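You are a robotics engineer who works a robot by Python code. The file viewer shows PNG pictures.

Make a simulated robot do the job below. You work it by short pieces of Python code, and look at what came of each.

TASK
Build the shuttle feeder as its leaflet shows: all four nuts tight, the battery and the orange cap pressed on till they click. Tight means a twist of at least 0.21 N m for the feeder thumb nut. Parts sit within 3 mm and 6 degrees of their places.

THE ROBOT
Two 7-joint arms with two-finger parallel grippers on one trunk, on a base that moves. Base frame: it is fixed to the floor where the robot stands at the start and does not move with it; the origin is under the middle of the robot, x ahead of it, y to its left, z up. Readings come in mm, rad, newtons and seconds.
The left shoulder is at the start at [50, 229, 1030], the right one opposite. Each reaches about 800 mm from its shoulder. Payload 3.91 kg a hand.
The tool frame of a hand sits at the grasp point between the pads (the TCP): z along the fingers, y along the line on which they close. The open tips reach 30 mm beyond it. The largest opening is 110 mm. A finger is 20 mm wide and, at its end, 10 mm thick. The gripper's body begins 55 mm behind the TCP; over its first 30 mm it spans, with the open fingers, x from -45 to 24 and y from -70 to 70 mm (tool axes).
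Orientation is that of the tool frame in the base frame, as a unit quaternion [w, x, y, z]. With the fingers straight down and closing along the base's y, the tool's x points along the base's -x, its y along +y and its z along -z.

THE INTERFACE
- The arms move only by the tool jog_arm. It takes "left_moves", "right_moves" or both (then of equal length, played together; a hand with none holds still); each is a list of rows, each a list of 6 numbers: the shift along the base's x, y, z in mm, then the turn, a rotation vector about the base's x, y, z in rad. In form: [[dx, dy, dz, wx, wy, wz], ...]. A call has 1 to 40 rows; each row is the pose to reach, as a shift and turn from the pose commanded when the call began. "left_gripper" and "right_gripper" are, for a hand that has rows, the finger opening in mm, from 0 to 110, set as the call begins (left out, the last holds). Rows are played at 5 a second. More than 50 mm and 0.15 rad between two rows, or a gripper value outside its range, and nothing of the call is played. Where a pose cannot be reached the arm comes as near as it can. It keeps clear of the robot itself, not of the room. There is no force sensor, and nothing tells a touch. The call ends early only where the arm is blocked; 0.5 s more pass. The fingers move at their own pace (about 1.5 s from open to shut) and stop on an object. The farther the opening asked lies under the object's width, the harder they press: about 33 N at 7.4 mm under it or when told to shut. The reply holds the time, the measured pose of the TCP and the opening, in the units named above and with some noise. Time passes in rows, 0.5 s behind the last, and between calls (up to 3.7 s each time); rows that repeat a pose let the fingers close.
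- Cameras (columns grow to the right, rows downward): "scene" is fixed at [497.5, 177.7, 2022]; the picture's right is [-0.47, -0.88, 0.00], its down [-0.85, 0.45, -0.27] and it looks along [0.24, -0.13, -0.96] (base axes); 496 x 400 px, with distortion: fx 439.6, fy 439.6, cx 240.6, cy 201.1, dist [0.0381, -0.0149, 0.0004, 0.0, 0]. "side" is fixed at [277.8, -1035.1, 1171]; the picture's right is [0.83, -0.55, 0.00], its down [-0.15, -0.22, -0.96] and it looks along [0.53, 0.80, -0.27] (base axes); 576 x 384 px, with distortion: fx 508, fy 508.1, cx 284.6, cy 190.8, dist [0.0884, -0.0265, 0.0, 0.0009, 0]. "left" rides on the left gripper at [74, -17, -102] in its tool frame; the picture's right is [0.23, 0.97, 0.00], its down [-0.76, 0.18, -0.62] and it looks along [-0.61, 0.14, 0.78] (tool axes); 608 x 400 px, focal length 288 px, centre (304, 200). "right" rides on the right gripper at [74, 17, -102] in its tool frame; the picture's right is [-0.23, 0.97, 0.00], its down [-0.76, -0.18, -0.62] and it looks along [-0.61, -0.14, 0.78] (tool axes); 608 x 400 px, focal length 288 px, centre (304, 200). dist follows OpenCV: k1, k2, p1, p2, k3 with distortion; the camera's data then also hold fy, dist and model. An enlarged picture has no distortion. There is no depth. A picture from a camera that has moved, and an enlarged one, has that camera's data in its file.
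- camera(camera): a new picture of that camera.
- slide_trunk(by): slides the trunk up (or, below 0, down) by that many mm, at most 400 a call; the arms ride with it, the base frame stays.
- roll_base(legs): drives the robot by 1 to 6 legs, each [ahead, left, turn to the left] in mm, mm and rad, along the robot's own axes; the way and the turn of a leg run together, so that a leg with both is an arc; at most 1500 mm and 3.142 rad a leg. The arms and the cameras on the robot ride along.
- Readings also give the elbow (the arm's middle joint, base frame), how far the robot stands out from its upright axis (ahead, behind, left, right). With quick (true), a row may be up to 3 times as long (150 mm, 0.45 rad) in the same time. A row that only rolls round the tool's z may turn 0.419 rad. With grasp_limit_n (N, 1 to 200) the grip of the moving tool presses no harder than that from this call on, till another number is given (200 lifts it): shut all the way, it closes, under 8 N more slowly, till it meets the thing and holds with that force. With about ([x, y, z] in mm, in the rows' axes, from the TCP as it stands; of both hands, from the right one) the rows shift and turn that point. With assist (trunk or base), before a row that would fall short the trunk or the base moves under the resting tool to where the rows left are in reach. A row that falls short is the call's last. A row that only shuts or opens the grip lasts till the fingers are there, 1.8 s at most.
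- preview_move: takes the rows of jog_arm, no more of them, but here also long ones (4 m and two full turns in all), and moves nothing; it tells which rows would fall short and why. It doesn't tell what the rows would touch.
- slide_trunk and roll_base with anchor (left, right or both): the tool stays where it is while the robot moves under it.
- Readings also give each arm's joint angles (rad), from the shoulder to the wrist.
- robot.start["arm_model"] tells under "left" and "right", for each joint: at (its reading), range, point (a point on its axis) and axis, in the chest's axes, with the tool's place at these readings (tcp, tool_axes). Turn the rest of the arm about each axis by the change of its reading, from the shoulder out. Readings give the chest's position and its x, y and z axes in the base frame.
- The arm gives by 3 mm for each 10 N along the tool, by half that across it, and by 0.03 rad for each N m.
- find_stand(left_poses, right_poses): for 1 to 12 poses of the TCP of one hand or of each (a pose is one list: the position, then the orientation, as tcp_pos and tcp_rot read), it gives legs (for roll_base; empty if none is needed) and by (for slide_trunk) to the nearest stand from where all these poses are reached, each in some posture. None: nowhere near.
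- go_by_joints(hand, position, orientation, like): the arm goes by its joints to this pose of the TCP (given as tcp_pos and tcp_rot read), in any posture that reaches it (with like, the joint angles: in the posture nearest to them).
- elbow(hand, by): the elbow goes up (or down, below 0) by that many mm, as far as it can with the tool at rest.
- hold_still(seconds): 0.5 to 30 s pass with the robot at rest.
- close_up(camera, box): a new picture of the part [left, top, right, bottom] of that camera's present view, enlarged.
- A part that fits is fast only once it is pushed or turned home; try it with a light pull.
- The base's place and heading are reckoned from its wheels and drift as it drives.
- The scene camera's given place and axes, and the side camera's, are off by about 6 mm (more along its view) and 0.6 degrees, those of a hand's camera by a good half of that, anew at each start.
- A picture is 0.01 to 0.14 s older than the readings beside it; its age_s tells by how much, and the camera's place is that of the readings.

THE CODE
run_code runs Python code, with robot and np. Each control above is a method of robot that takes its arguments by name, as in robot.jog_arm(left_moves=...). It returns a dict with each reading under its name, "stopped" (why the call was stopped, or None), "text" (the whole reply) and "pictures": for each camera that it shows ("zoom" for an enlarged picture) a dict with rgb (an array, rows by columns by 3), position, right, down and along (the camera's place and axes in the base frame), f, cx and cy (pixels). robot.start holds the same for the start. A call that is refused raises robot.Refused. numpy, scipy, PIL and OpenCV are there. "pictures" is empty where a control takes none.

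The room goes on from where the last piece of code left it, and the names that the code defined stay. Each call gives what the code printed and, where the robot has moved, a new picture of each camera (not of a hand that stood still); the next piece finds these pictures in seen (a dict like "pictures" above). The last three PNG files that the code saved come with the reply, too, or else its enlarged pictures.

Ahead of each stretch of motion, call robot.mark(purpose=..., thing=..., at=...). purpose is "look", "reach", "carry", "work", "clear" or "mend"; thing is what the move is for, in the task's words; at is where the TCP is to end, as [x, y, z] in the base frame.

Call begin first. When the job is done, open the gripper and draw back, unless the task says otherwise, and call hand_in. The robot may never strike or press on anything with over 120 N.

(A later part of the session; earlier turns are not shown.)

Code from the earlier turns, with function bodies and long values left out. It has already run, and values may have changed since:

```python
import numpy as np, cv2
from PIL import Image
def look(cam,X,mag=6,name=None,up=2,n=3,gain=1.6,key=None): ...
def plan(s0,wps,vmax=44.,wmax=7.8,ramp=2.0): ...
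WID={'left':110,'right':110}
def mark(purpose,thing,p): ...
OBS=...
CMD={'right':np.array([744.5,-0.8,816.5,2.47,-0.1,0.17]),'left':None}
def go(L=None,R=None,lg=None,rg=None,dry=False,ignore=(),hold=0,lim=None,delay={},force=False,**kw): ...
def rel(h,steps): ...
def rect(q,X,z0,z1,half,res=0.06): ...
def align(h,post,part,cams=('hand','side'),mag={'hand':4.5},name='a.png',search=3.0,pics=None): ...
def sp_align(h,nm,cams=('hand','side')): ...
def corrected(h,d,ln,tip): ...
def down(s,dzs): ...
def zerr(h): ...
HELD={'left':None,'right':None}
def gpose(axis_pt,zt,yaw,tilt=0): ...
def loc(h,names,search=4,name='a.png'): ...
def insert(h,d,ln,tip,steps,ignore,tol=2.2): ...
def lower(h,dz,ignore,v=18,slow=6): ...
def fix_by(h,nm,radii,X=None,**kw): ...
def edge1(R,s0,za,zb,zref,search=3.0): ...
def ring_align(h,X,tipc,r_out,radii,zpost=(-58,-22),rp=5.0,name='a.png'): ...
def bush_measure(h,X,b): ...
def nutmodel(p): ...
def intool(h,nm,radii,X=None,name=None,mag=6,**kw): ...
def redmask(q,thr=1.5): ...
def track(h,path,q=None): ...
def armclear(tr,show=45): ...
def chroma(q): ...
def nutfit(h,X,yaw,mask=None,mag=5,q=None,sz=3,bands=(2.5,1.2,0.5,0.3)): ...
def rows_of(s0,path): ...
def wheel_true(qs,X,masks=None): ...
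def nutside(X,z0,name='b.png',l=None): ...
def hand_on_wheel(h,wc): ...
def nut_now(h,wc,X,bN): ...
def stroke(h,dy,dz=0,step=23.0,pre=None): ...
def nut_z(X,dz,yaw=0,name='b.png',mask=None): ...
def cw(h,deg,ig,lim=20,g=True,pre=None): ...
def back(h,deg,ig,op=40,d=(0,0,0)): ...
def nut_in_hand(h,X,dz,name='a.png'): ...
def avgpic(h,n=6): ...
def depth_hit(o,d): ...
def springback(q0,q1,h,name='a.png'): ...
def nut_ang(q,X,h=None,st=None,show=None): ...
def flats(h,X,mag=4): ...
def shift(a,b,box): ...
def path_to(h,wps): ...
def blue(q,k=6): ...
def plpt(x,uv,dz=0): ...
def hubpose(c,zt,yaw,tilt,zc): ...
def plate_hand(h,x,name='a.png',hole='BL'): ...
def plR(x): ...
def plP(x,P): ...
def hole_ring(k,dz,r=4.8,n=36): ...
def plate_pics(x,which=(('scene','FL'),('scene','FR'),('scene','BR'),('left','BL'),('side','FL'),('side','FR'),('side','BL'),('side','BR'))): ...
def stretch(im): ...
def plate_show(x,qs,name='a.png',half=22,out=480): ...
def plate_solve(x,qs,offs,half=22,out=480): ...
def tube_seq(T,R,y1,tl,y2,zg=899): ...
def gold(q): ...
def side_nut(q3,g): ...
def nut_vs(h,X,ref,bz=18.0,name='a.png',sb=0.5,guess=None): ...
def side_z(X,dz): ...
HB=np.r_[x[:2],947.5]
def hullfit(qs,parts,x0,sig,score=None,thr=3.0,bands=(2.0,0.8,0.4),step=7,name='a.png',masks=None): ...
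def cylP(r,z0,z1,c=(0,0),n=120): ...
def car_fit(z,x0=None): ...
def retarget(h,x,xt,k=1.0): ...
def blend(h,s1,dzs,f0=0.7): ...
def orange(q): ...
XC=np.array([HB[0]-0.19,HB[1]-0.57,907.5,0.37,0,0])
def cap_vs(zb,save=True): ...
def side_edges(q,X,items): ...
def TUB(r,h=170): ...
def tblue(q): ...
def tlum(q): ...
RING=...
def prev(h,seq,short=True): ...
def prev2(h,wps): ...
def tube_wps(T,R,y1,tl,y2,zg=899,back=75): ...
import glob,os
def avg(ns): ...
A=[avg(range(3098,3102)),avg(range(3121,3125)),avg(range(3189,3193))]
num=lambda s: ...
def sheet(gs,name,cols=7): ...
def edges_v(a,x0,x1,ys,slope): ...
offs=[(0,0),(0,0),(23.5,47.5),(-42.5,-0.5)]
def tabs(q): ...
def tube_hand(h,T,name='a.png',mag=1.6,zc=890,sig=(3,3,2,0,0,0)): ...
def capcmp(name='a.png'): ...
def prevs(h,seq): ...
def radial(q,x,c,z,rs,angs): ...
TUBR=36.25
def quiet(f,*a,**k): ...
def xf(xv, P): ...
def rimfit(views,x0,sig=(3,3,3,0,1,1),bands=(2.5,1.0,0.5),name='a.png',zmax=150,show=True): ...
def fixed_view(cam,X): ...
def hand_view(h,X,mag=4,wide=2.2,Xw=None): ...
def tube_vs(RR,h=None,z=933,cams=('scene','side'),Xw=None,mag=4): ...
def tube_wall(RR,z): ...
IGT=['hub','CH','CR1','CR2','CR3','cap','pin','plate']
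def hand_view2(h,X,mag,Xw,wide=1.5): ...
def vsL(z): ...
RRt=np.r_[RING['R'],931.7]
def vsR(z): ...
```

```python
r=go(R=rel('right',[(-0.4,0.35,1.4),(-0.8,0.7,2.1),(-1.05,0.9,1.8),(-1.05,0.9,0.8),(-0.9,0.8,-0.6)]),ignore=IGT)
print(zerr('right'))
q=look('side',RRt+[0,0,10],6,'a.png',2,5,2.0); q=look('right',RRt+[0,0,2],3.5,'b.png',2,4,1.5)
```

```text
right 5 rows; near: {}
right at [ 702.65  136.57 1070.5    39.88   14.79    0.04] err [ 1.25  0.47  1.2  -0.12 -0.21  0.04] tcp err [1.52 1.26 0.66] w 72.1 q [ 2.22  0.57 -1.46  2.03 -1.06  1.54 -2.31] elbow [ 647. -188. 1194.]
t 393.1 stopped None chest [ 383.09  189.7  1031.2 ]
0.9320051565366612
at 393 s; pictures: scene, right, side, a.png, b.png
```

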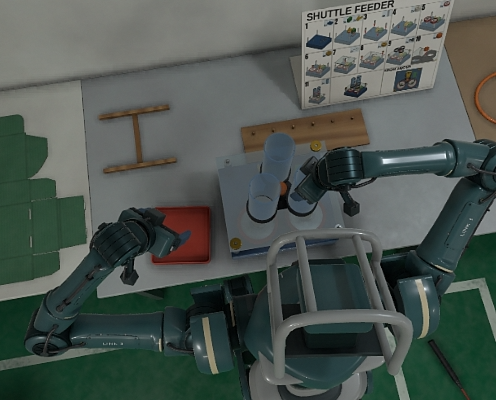

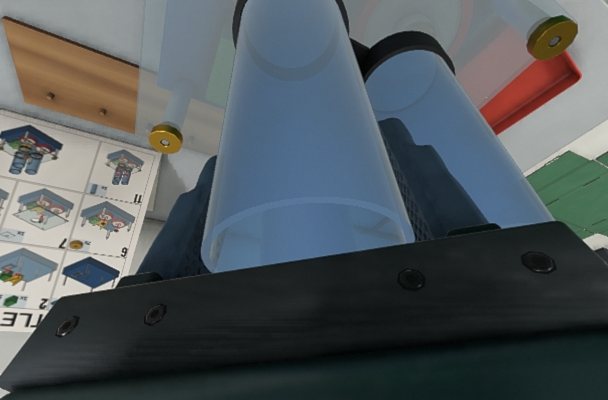

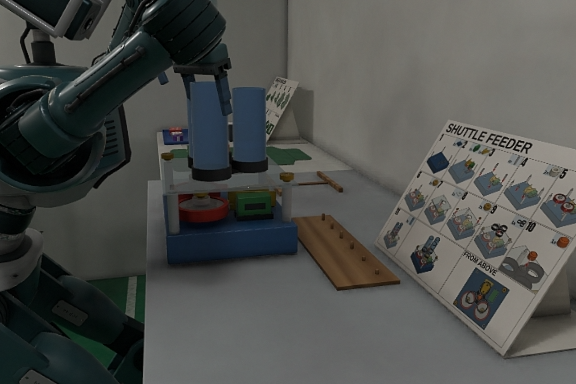

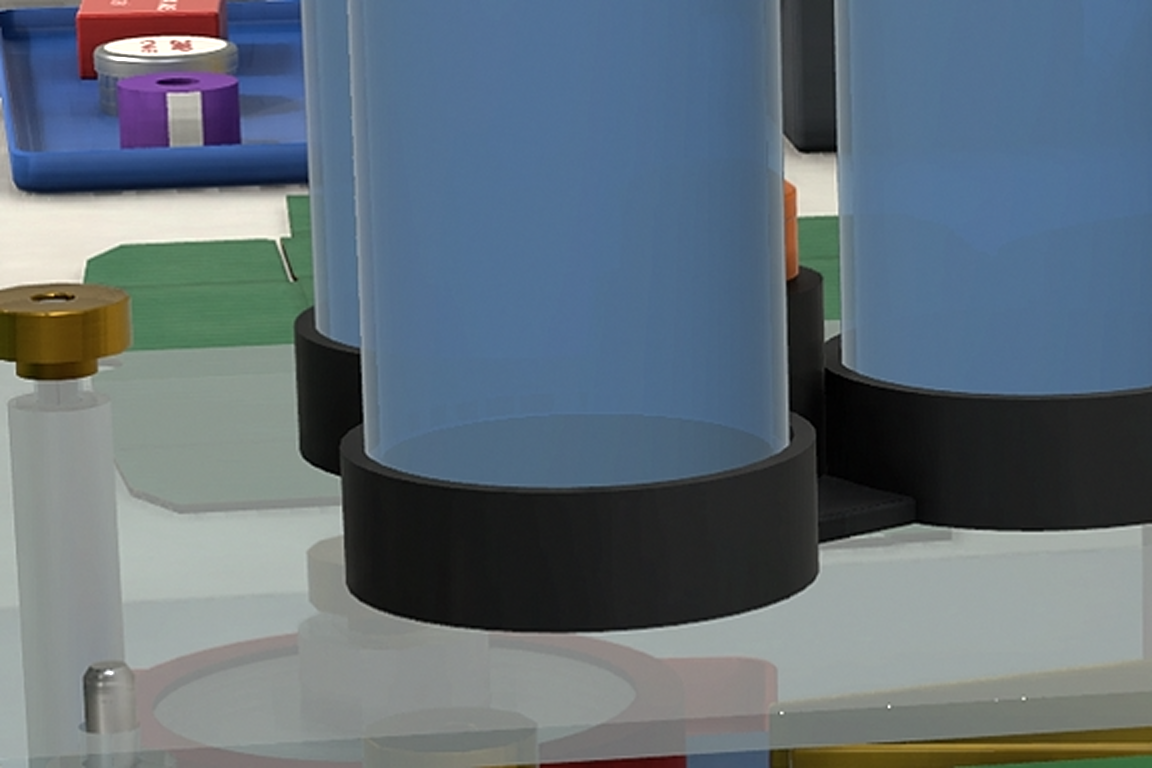

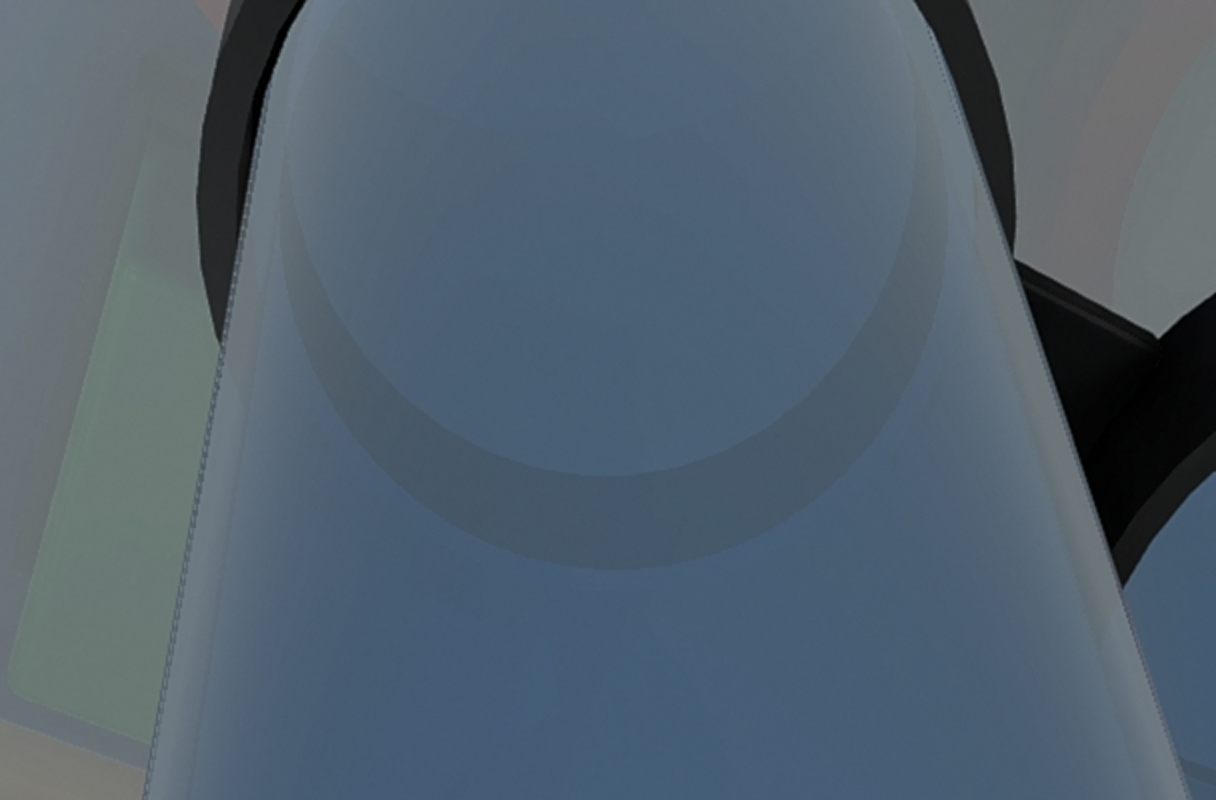

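```python
PR=rel('right',[(0.2,-0.2,-3),(0.25,-0.25,-8),(0.25,-0.25,-13),(0.25,-0.25,-16),(0.25,-0.25,-17.8)])
mark('carry','right blue tube',PR[-1][:3])
r=go(R=PR,ignore=IGT)
print(zerr('right'))
q=look('side',RRt+[20,30,75],3,'a.png',2,5,2.0)
OBS['T3']=('c',*RING['R'],36.3,1082.7); HELD['right']=None; w0=WID['right']; WID['right']=88
c=CMD['right']; u=np.array([np.cos(np.radians(40)),np.sin(np.radians(40)),0])
WR=[(c[:3]-u*42+[0,0,78],40,26,0,dict(r=14,v=32)),([660,-90,1105],35,26,0)]
print(plan(CMD['right'],WR).round(0))
r=go(R=WR,rg=88,dry=True); WID['right']=w0
```

```text
right 5 rows; near: {}
right at [ 703.91  135.31 1055.15   39.79   15.05   -0.01] err [ 2.26 -0.54  3.65 -0.21  0.05 -0.01] tcp err [1.31 0.47 3.16] w 72.1 q [ 2.2   0.58 -1.47  2.07 -1.09  1.52 -2.29] elbow [ 652. -193. 1192.]
t 394.3 stopped None chest [ 382.68  189.66 1031.3 ]
3.4079585153172047
[[ 698.  133. 1059.   40.   16.    0.]
 [ 689.  125. 1082.   40.   19.    0.]
 [ 679.  117. 1107.   40.   23.    0.]
 [ 669.  101. 1128.   40.   26.    0.]
 [ 667.   63. 1124.   39.   26.    0.]
 [ 665.   24. 1119.   38.   26.    0.]
 [ 664.  -16. 1114.   37.   26.    0.]
 [ 662.  -55. 1109.   36.   26.    0.]
 [ 660.  -81. 1106.   35.   26.    0.]
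 [ 660.  -90. 1105.   35.   26.    0.]]
right 10 rows; near: {'finger/T3': (6.6, 0.2)}
at 394 s; pictures: scene, right, side, a.png
```

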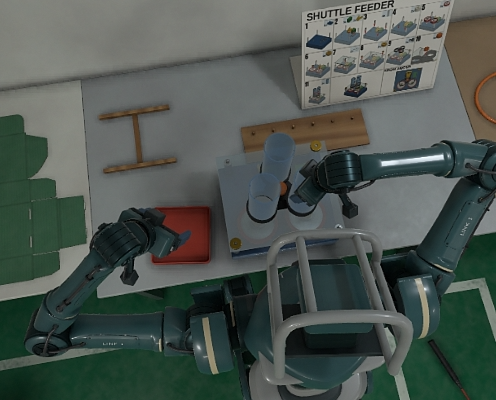

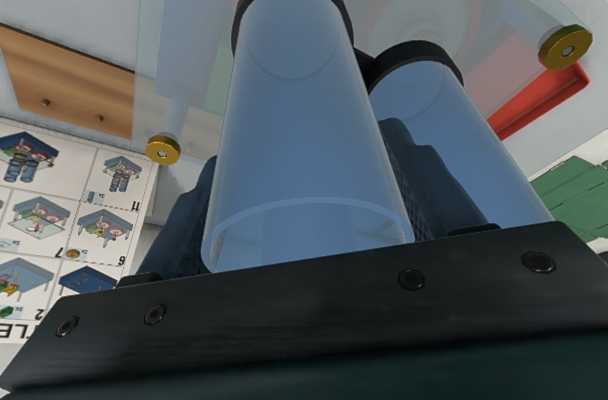

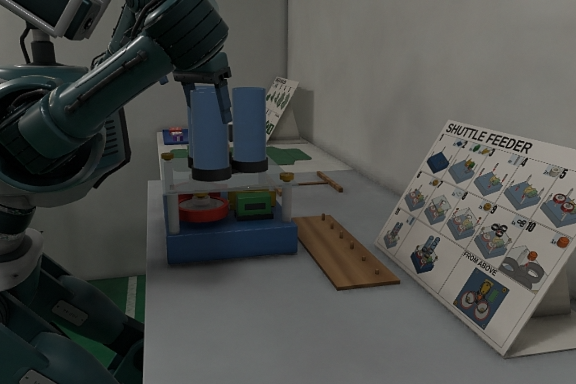

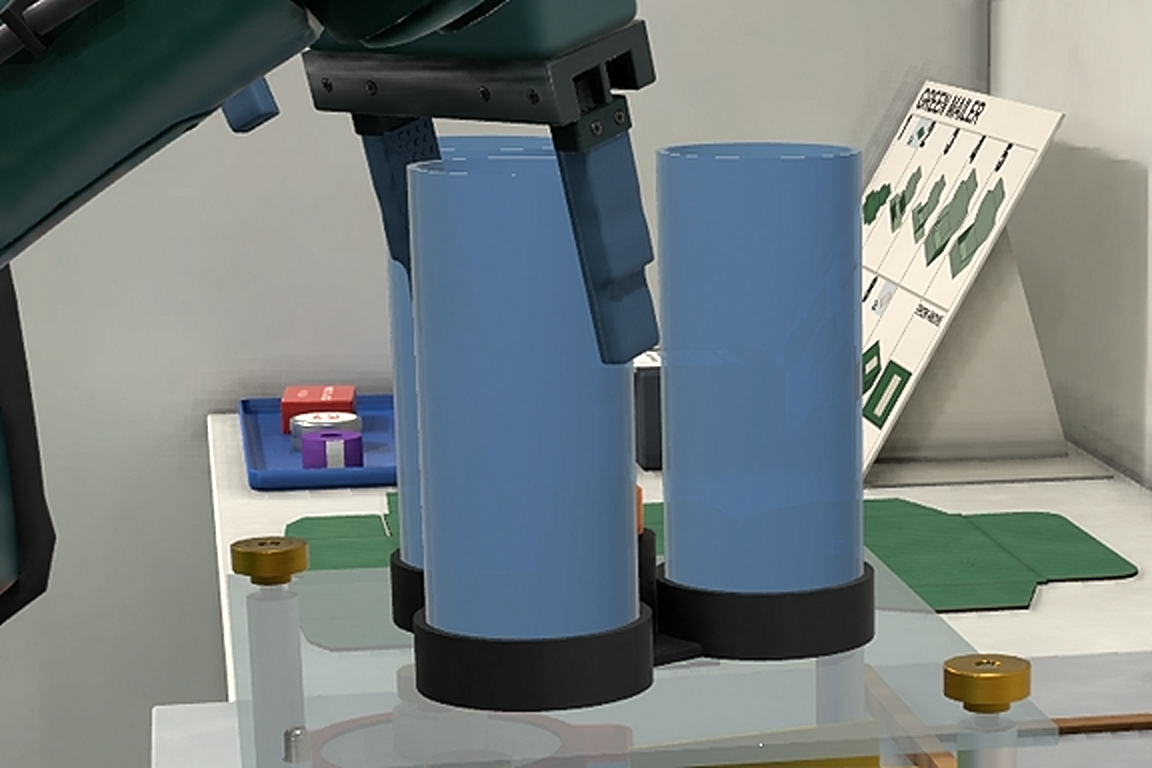

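```python
WR=[(c[:3]-u*42+[0,0,78],40,26,0,dict(r=14,v=32)),([790,-110,1110],28,24,0)]
WID['right']=88; r=go(R=WR,rg=88,dry=True); print(armclear(track('right',plan(CMD['right'],WR))))
mark('clear','right blue tube',[790,-110,1110])
r=go(R=rel('right',[(0,0,0)]),rg=88,ignore=['T3'])
assert r['right_width']>84
r=go(R=WR)
```

```text
right 11 rows; near: {'finger/T3': (6.6, 0.5)}
{}
right 1 rows; near: {}
right at [ 703.04  135.78 1052.14   40.28   15.04   -0.01] err [ 1.39 -0.07  0.64  0.28  0.04 -0.01] tcp err [1.27 0.88 1.06] w 88.1 q [ 2.19  0.59 -1.47  2.08 -1.1   1.51 -2.29] elbow [ 653. -192. 1188.]
t 395.1 stopped None chest [ 383.09  189.7  1031.2 ]
right 11 rows; near: {'finger/T3': (6.6, 0.5)}
right at [ 792.04 -109.97 1111.7    28.1    23.95   -0.06] err [ 2.04  0.03  1.7   0.1  -0.05 -0.06] tcp err [1.47 0.09 1.39] w 88.1 q [ 2.16  1.16 -1.41  1.82 -1.25  1.76 -2.86] elbow [ 548. -315. 1112.]
t 397.8 stopped None chest [ 382.95  191.34 1029.8 ]
at 398 s; pictures: scene, right, side
```

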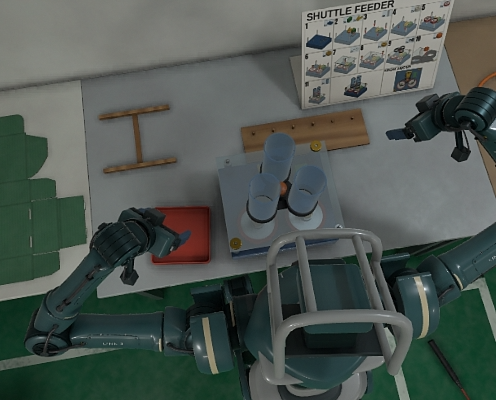

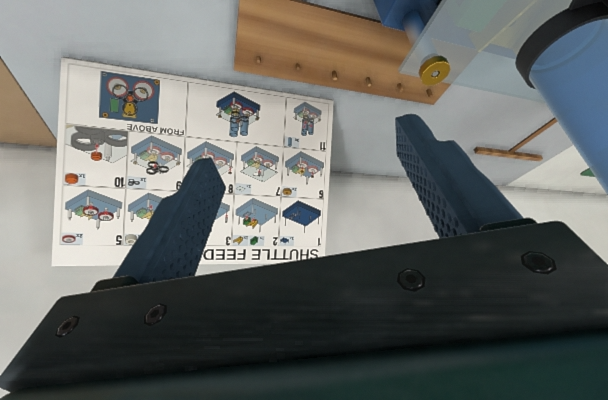

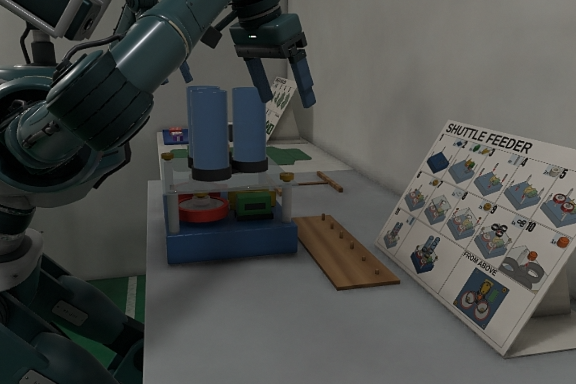

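```python
xc=car_fit(907.5,XC); print('carousel',xc)
for k in ('far','L','R'):
    c=RING[k]; qs_=[look('scene',np.r_[c,1040],5,None,2,3,1.8),look('side',np.r_[c,1010],3.5,None,2,3,1.8)]
    x=quiet(hullfit,qs_,TUB(TUBR),[*c,912.6,0,0,0],[1,1,3,0,1,1],score=tlum,thr=2,bands=(3,1.2,0.6),name='a.png'); print(k,(x-np.r_[c,0,0,0,0]).round(2))
q=look('side',np.r_[HB[:2],925],2.1,'a.png',2,4,1.8)
q=look('scene',np.r_[HB[:2],925],2.9,'b.png',2,4,1.6)
z=robot.close_up(camera='right',box=[55,55,335,240])['pictures']['zoom']['rgb']; Image.fromarray(cv2.resize(z[::-1,::-1],None,fx=2.2,fy=2.2,interpolation=cv2.INTER_CUBIC)).save('c.png')
```

```text
n 160 median 0.01 mad 0.077
  n 158 median -0.03 mad 0.072
carousel [ -0.25  -0.49 907.41   0.34  -0.02  -0.04]
carousel [734.12 189.07 907.41   0.34  -0.02  -0.04]
far [ -0.19   0.18 912.29   0.     0.1    0.09]
L [  1.04   0.1  912.12   0.    -0.58   0.16]
R [  1.    -1.2  912.22   0.    -0.4   -0.49]
at 398 s; pictures: a.png, b.png, c.png
```

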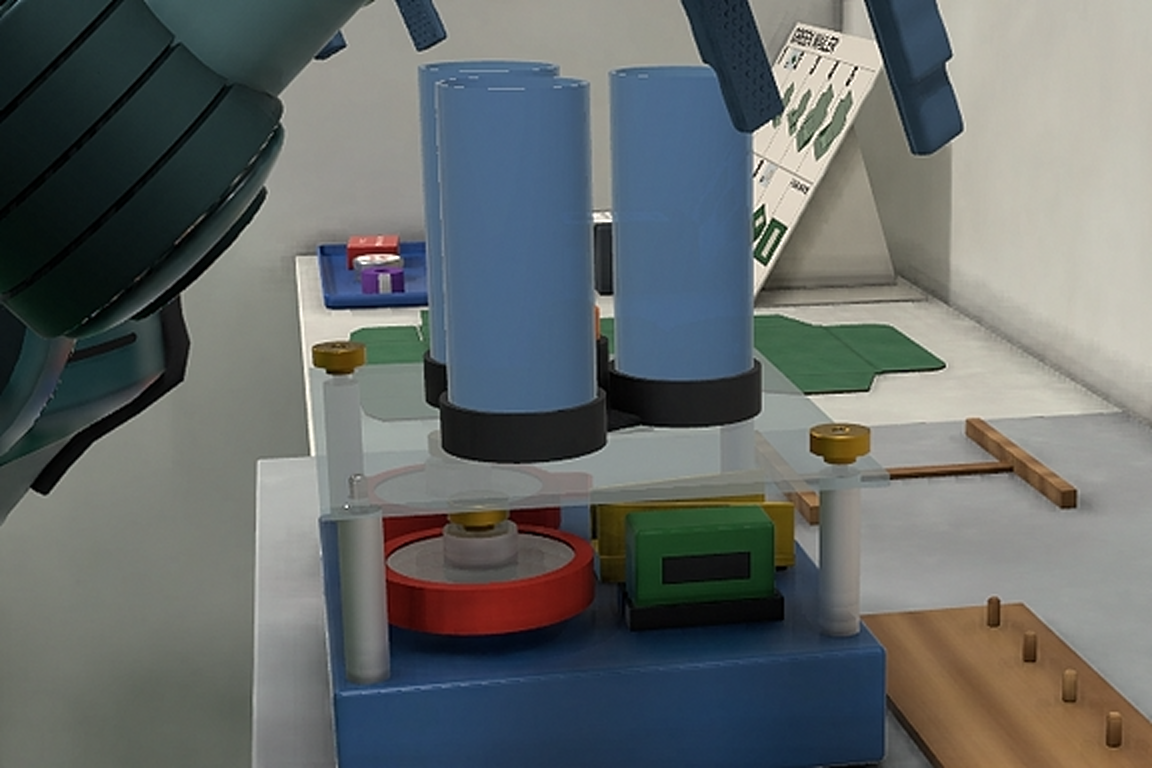

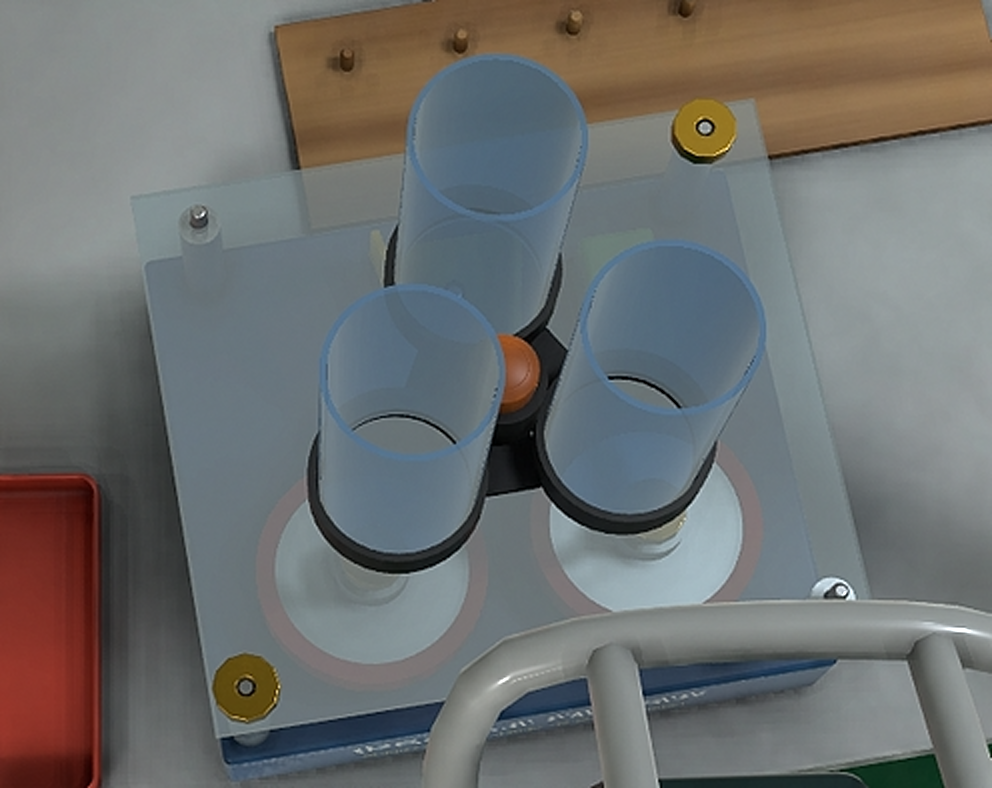

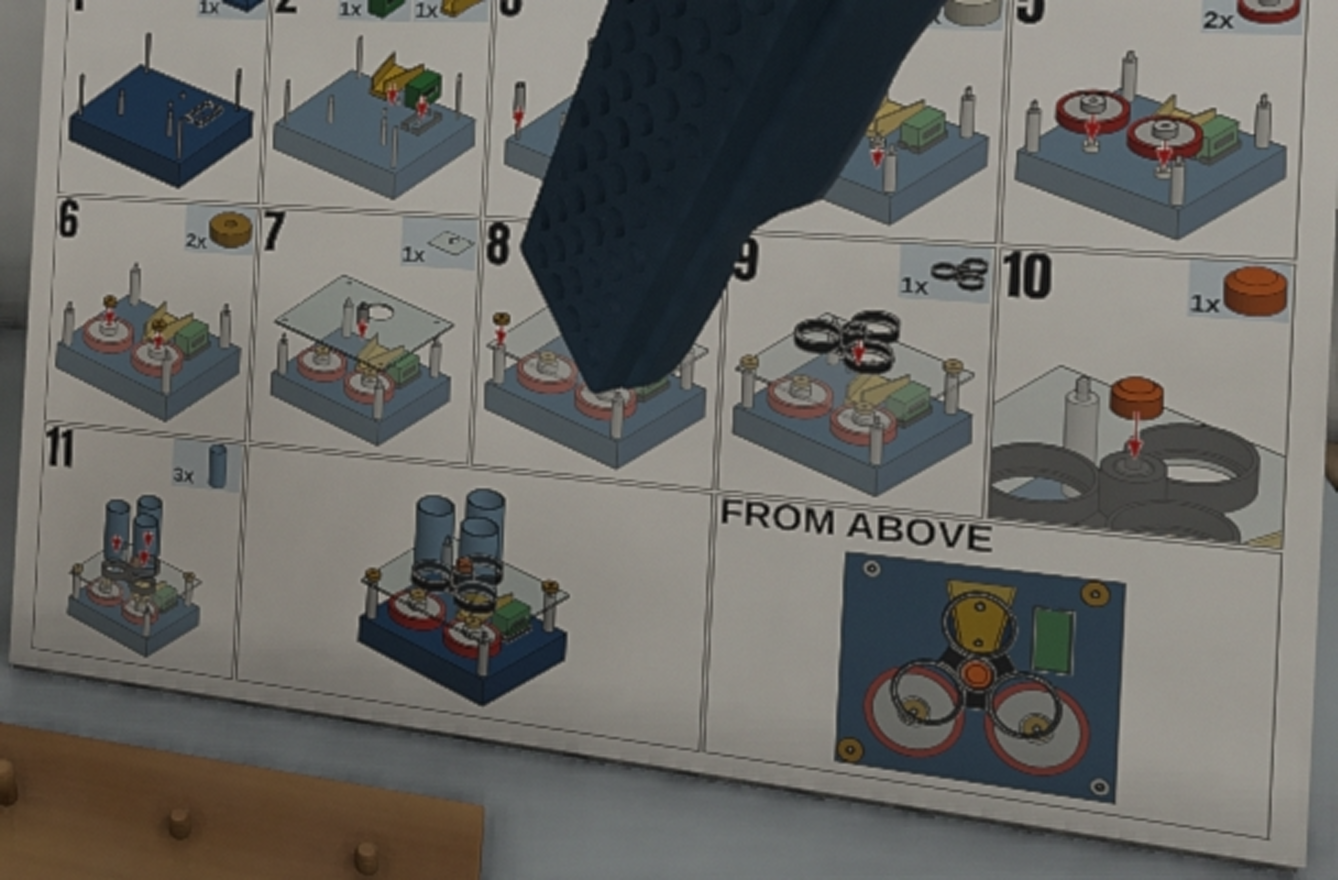

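```python
q=look('side',HB+[0,0,5],6,None,1,6,1.0); cur=q['rgb'].astype(float); outs=[]
for a,d in ((A[2],0),(cur,0)):
    g0=np.float32(A[2].mean(2)); g1=np.float32(a.mean(2)); m=np.zeros(g0.shape,np.uint8); m[290:380,70:575]=1
    M=np.eye(2,3,dtype=np.float32); cc,M=cv2.findTransformECC(g0,g1,M,cv2.MOTION_TRANSLATION,(3,200,1e-6),m,3); print(cc,M[:,2])
    w=cv2.warpAffine(a,M,(576,384),flags=cv2.INTER_CUBIC|cv2.WARP_INVERSE_MAP)
    o=(w[...,0]-w[...,2])[:,327:331].mean(1); rows=np.where(o[130:230]>0.5*o[170:195].mean())[0]+130; print('cap sliver rows',rows.min(),rows.max())
    c_=w[130:230,300:360]; outs.append(cv2.resize(np.clip(255*(np.clip(c_,0,255)/255*2.0)**0.7,0,255).astype(np.uint8),None,fx=7,fy=7,interpolation=cv2.INTER_CUBIC))
im=np.hstack(outs)
for y in range(0,im.shape[0],21): im[y,::6]=255
Image.fromarray(im).save('a.png')
now=look('side',np.array([800,110,850.]),6,None,1,6,1.0)['rgb'].astype(float); dx,dy=offs[3]
e=edges_v(now,int(243+dx),int(270+dx),[(192+dy,-1),(229+dy,1),(259+dy,-1)],-0.06); print('battery label vs holder (pressed: -67.2, -28.4)',(e-e[2]).round(2))
```

```text
0.9999999586125868 [0. 0.]
cap sliver rows 154 201
0.9350243748729564 [-0.12  0.32]
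cap sliver rows 156 203
battery label vs holder (pressed: -67.2, -28.4) [-67.24 -28.32   0.  ]
at 398 s; pictures: a.png
```

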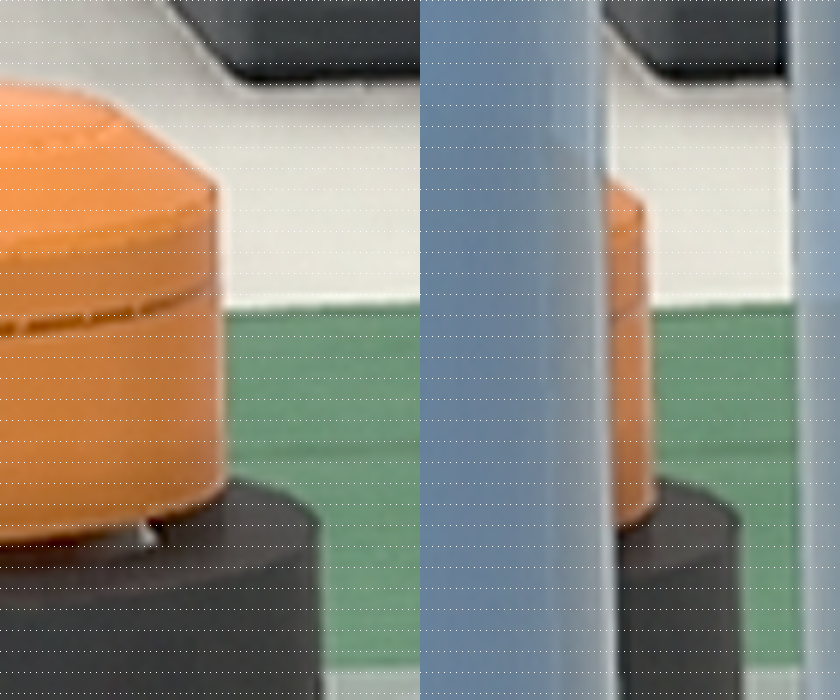

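Request:
hand_in()

```text
Handed in.
```

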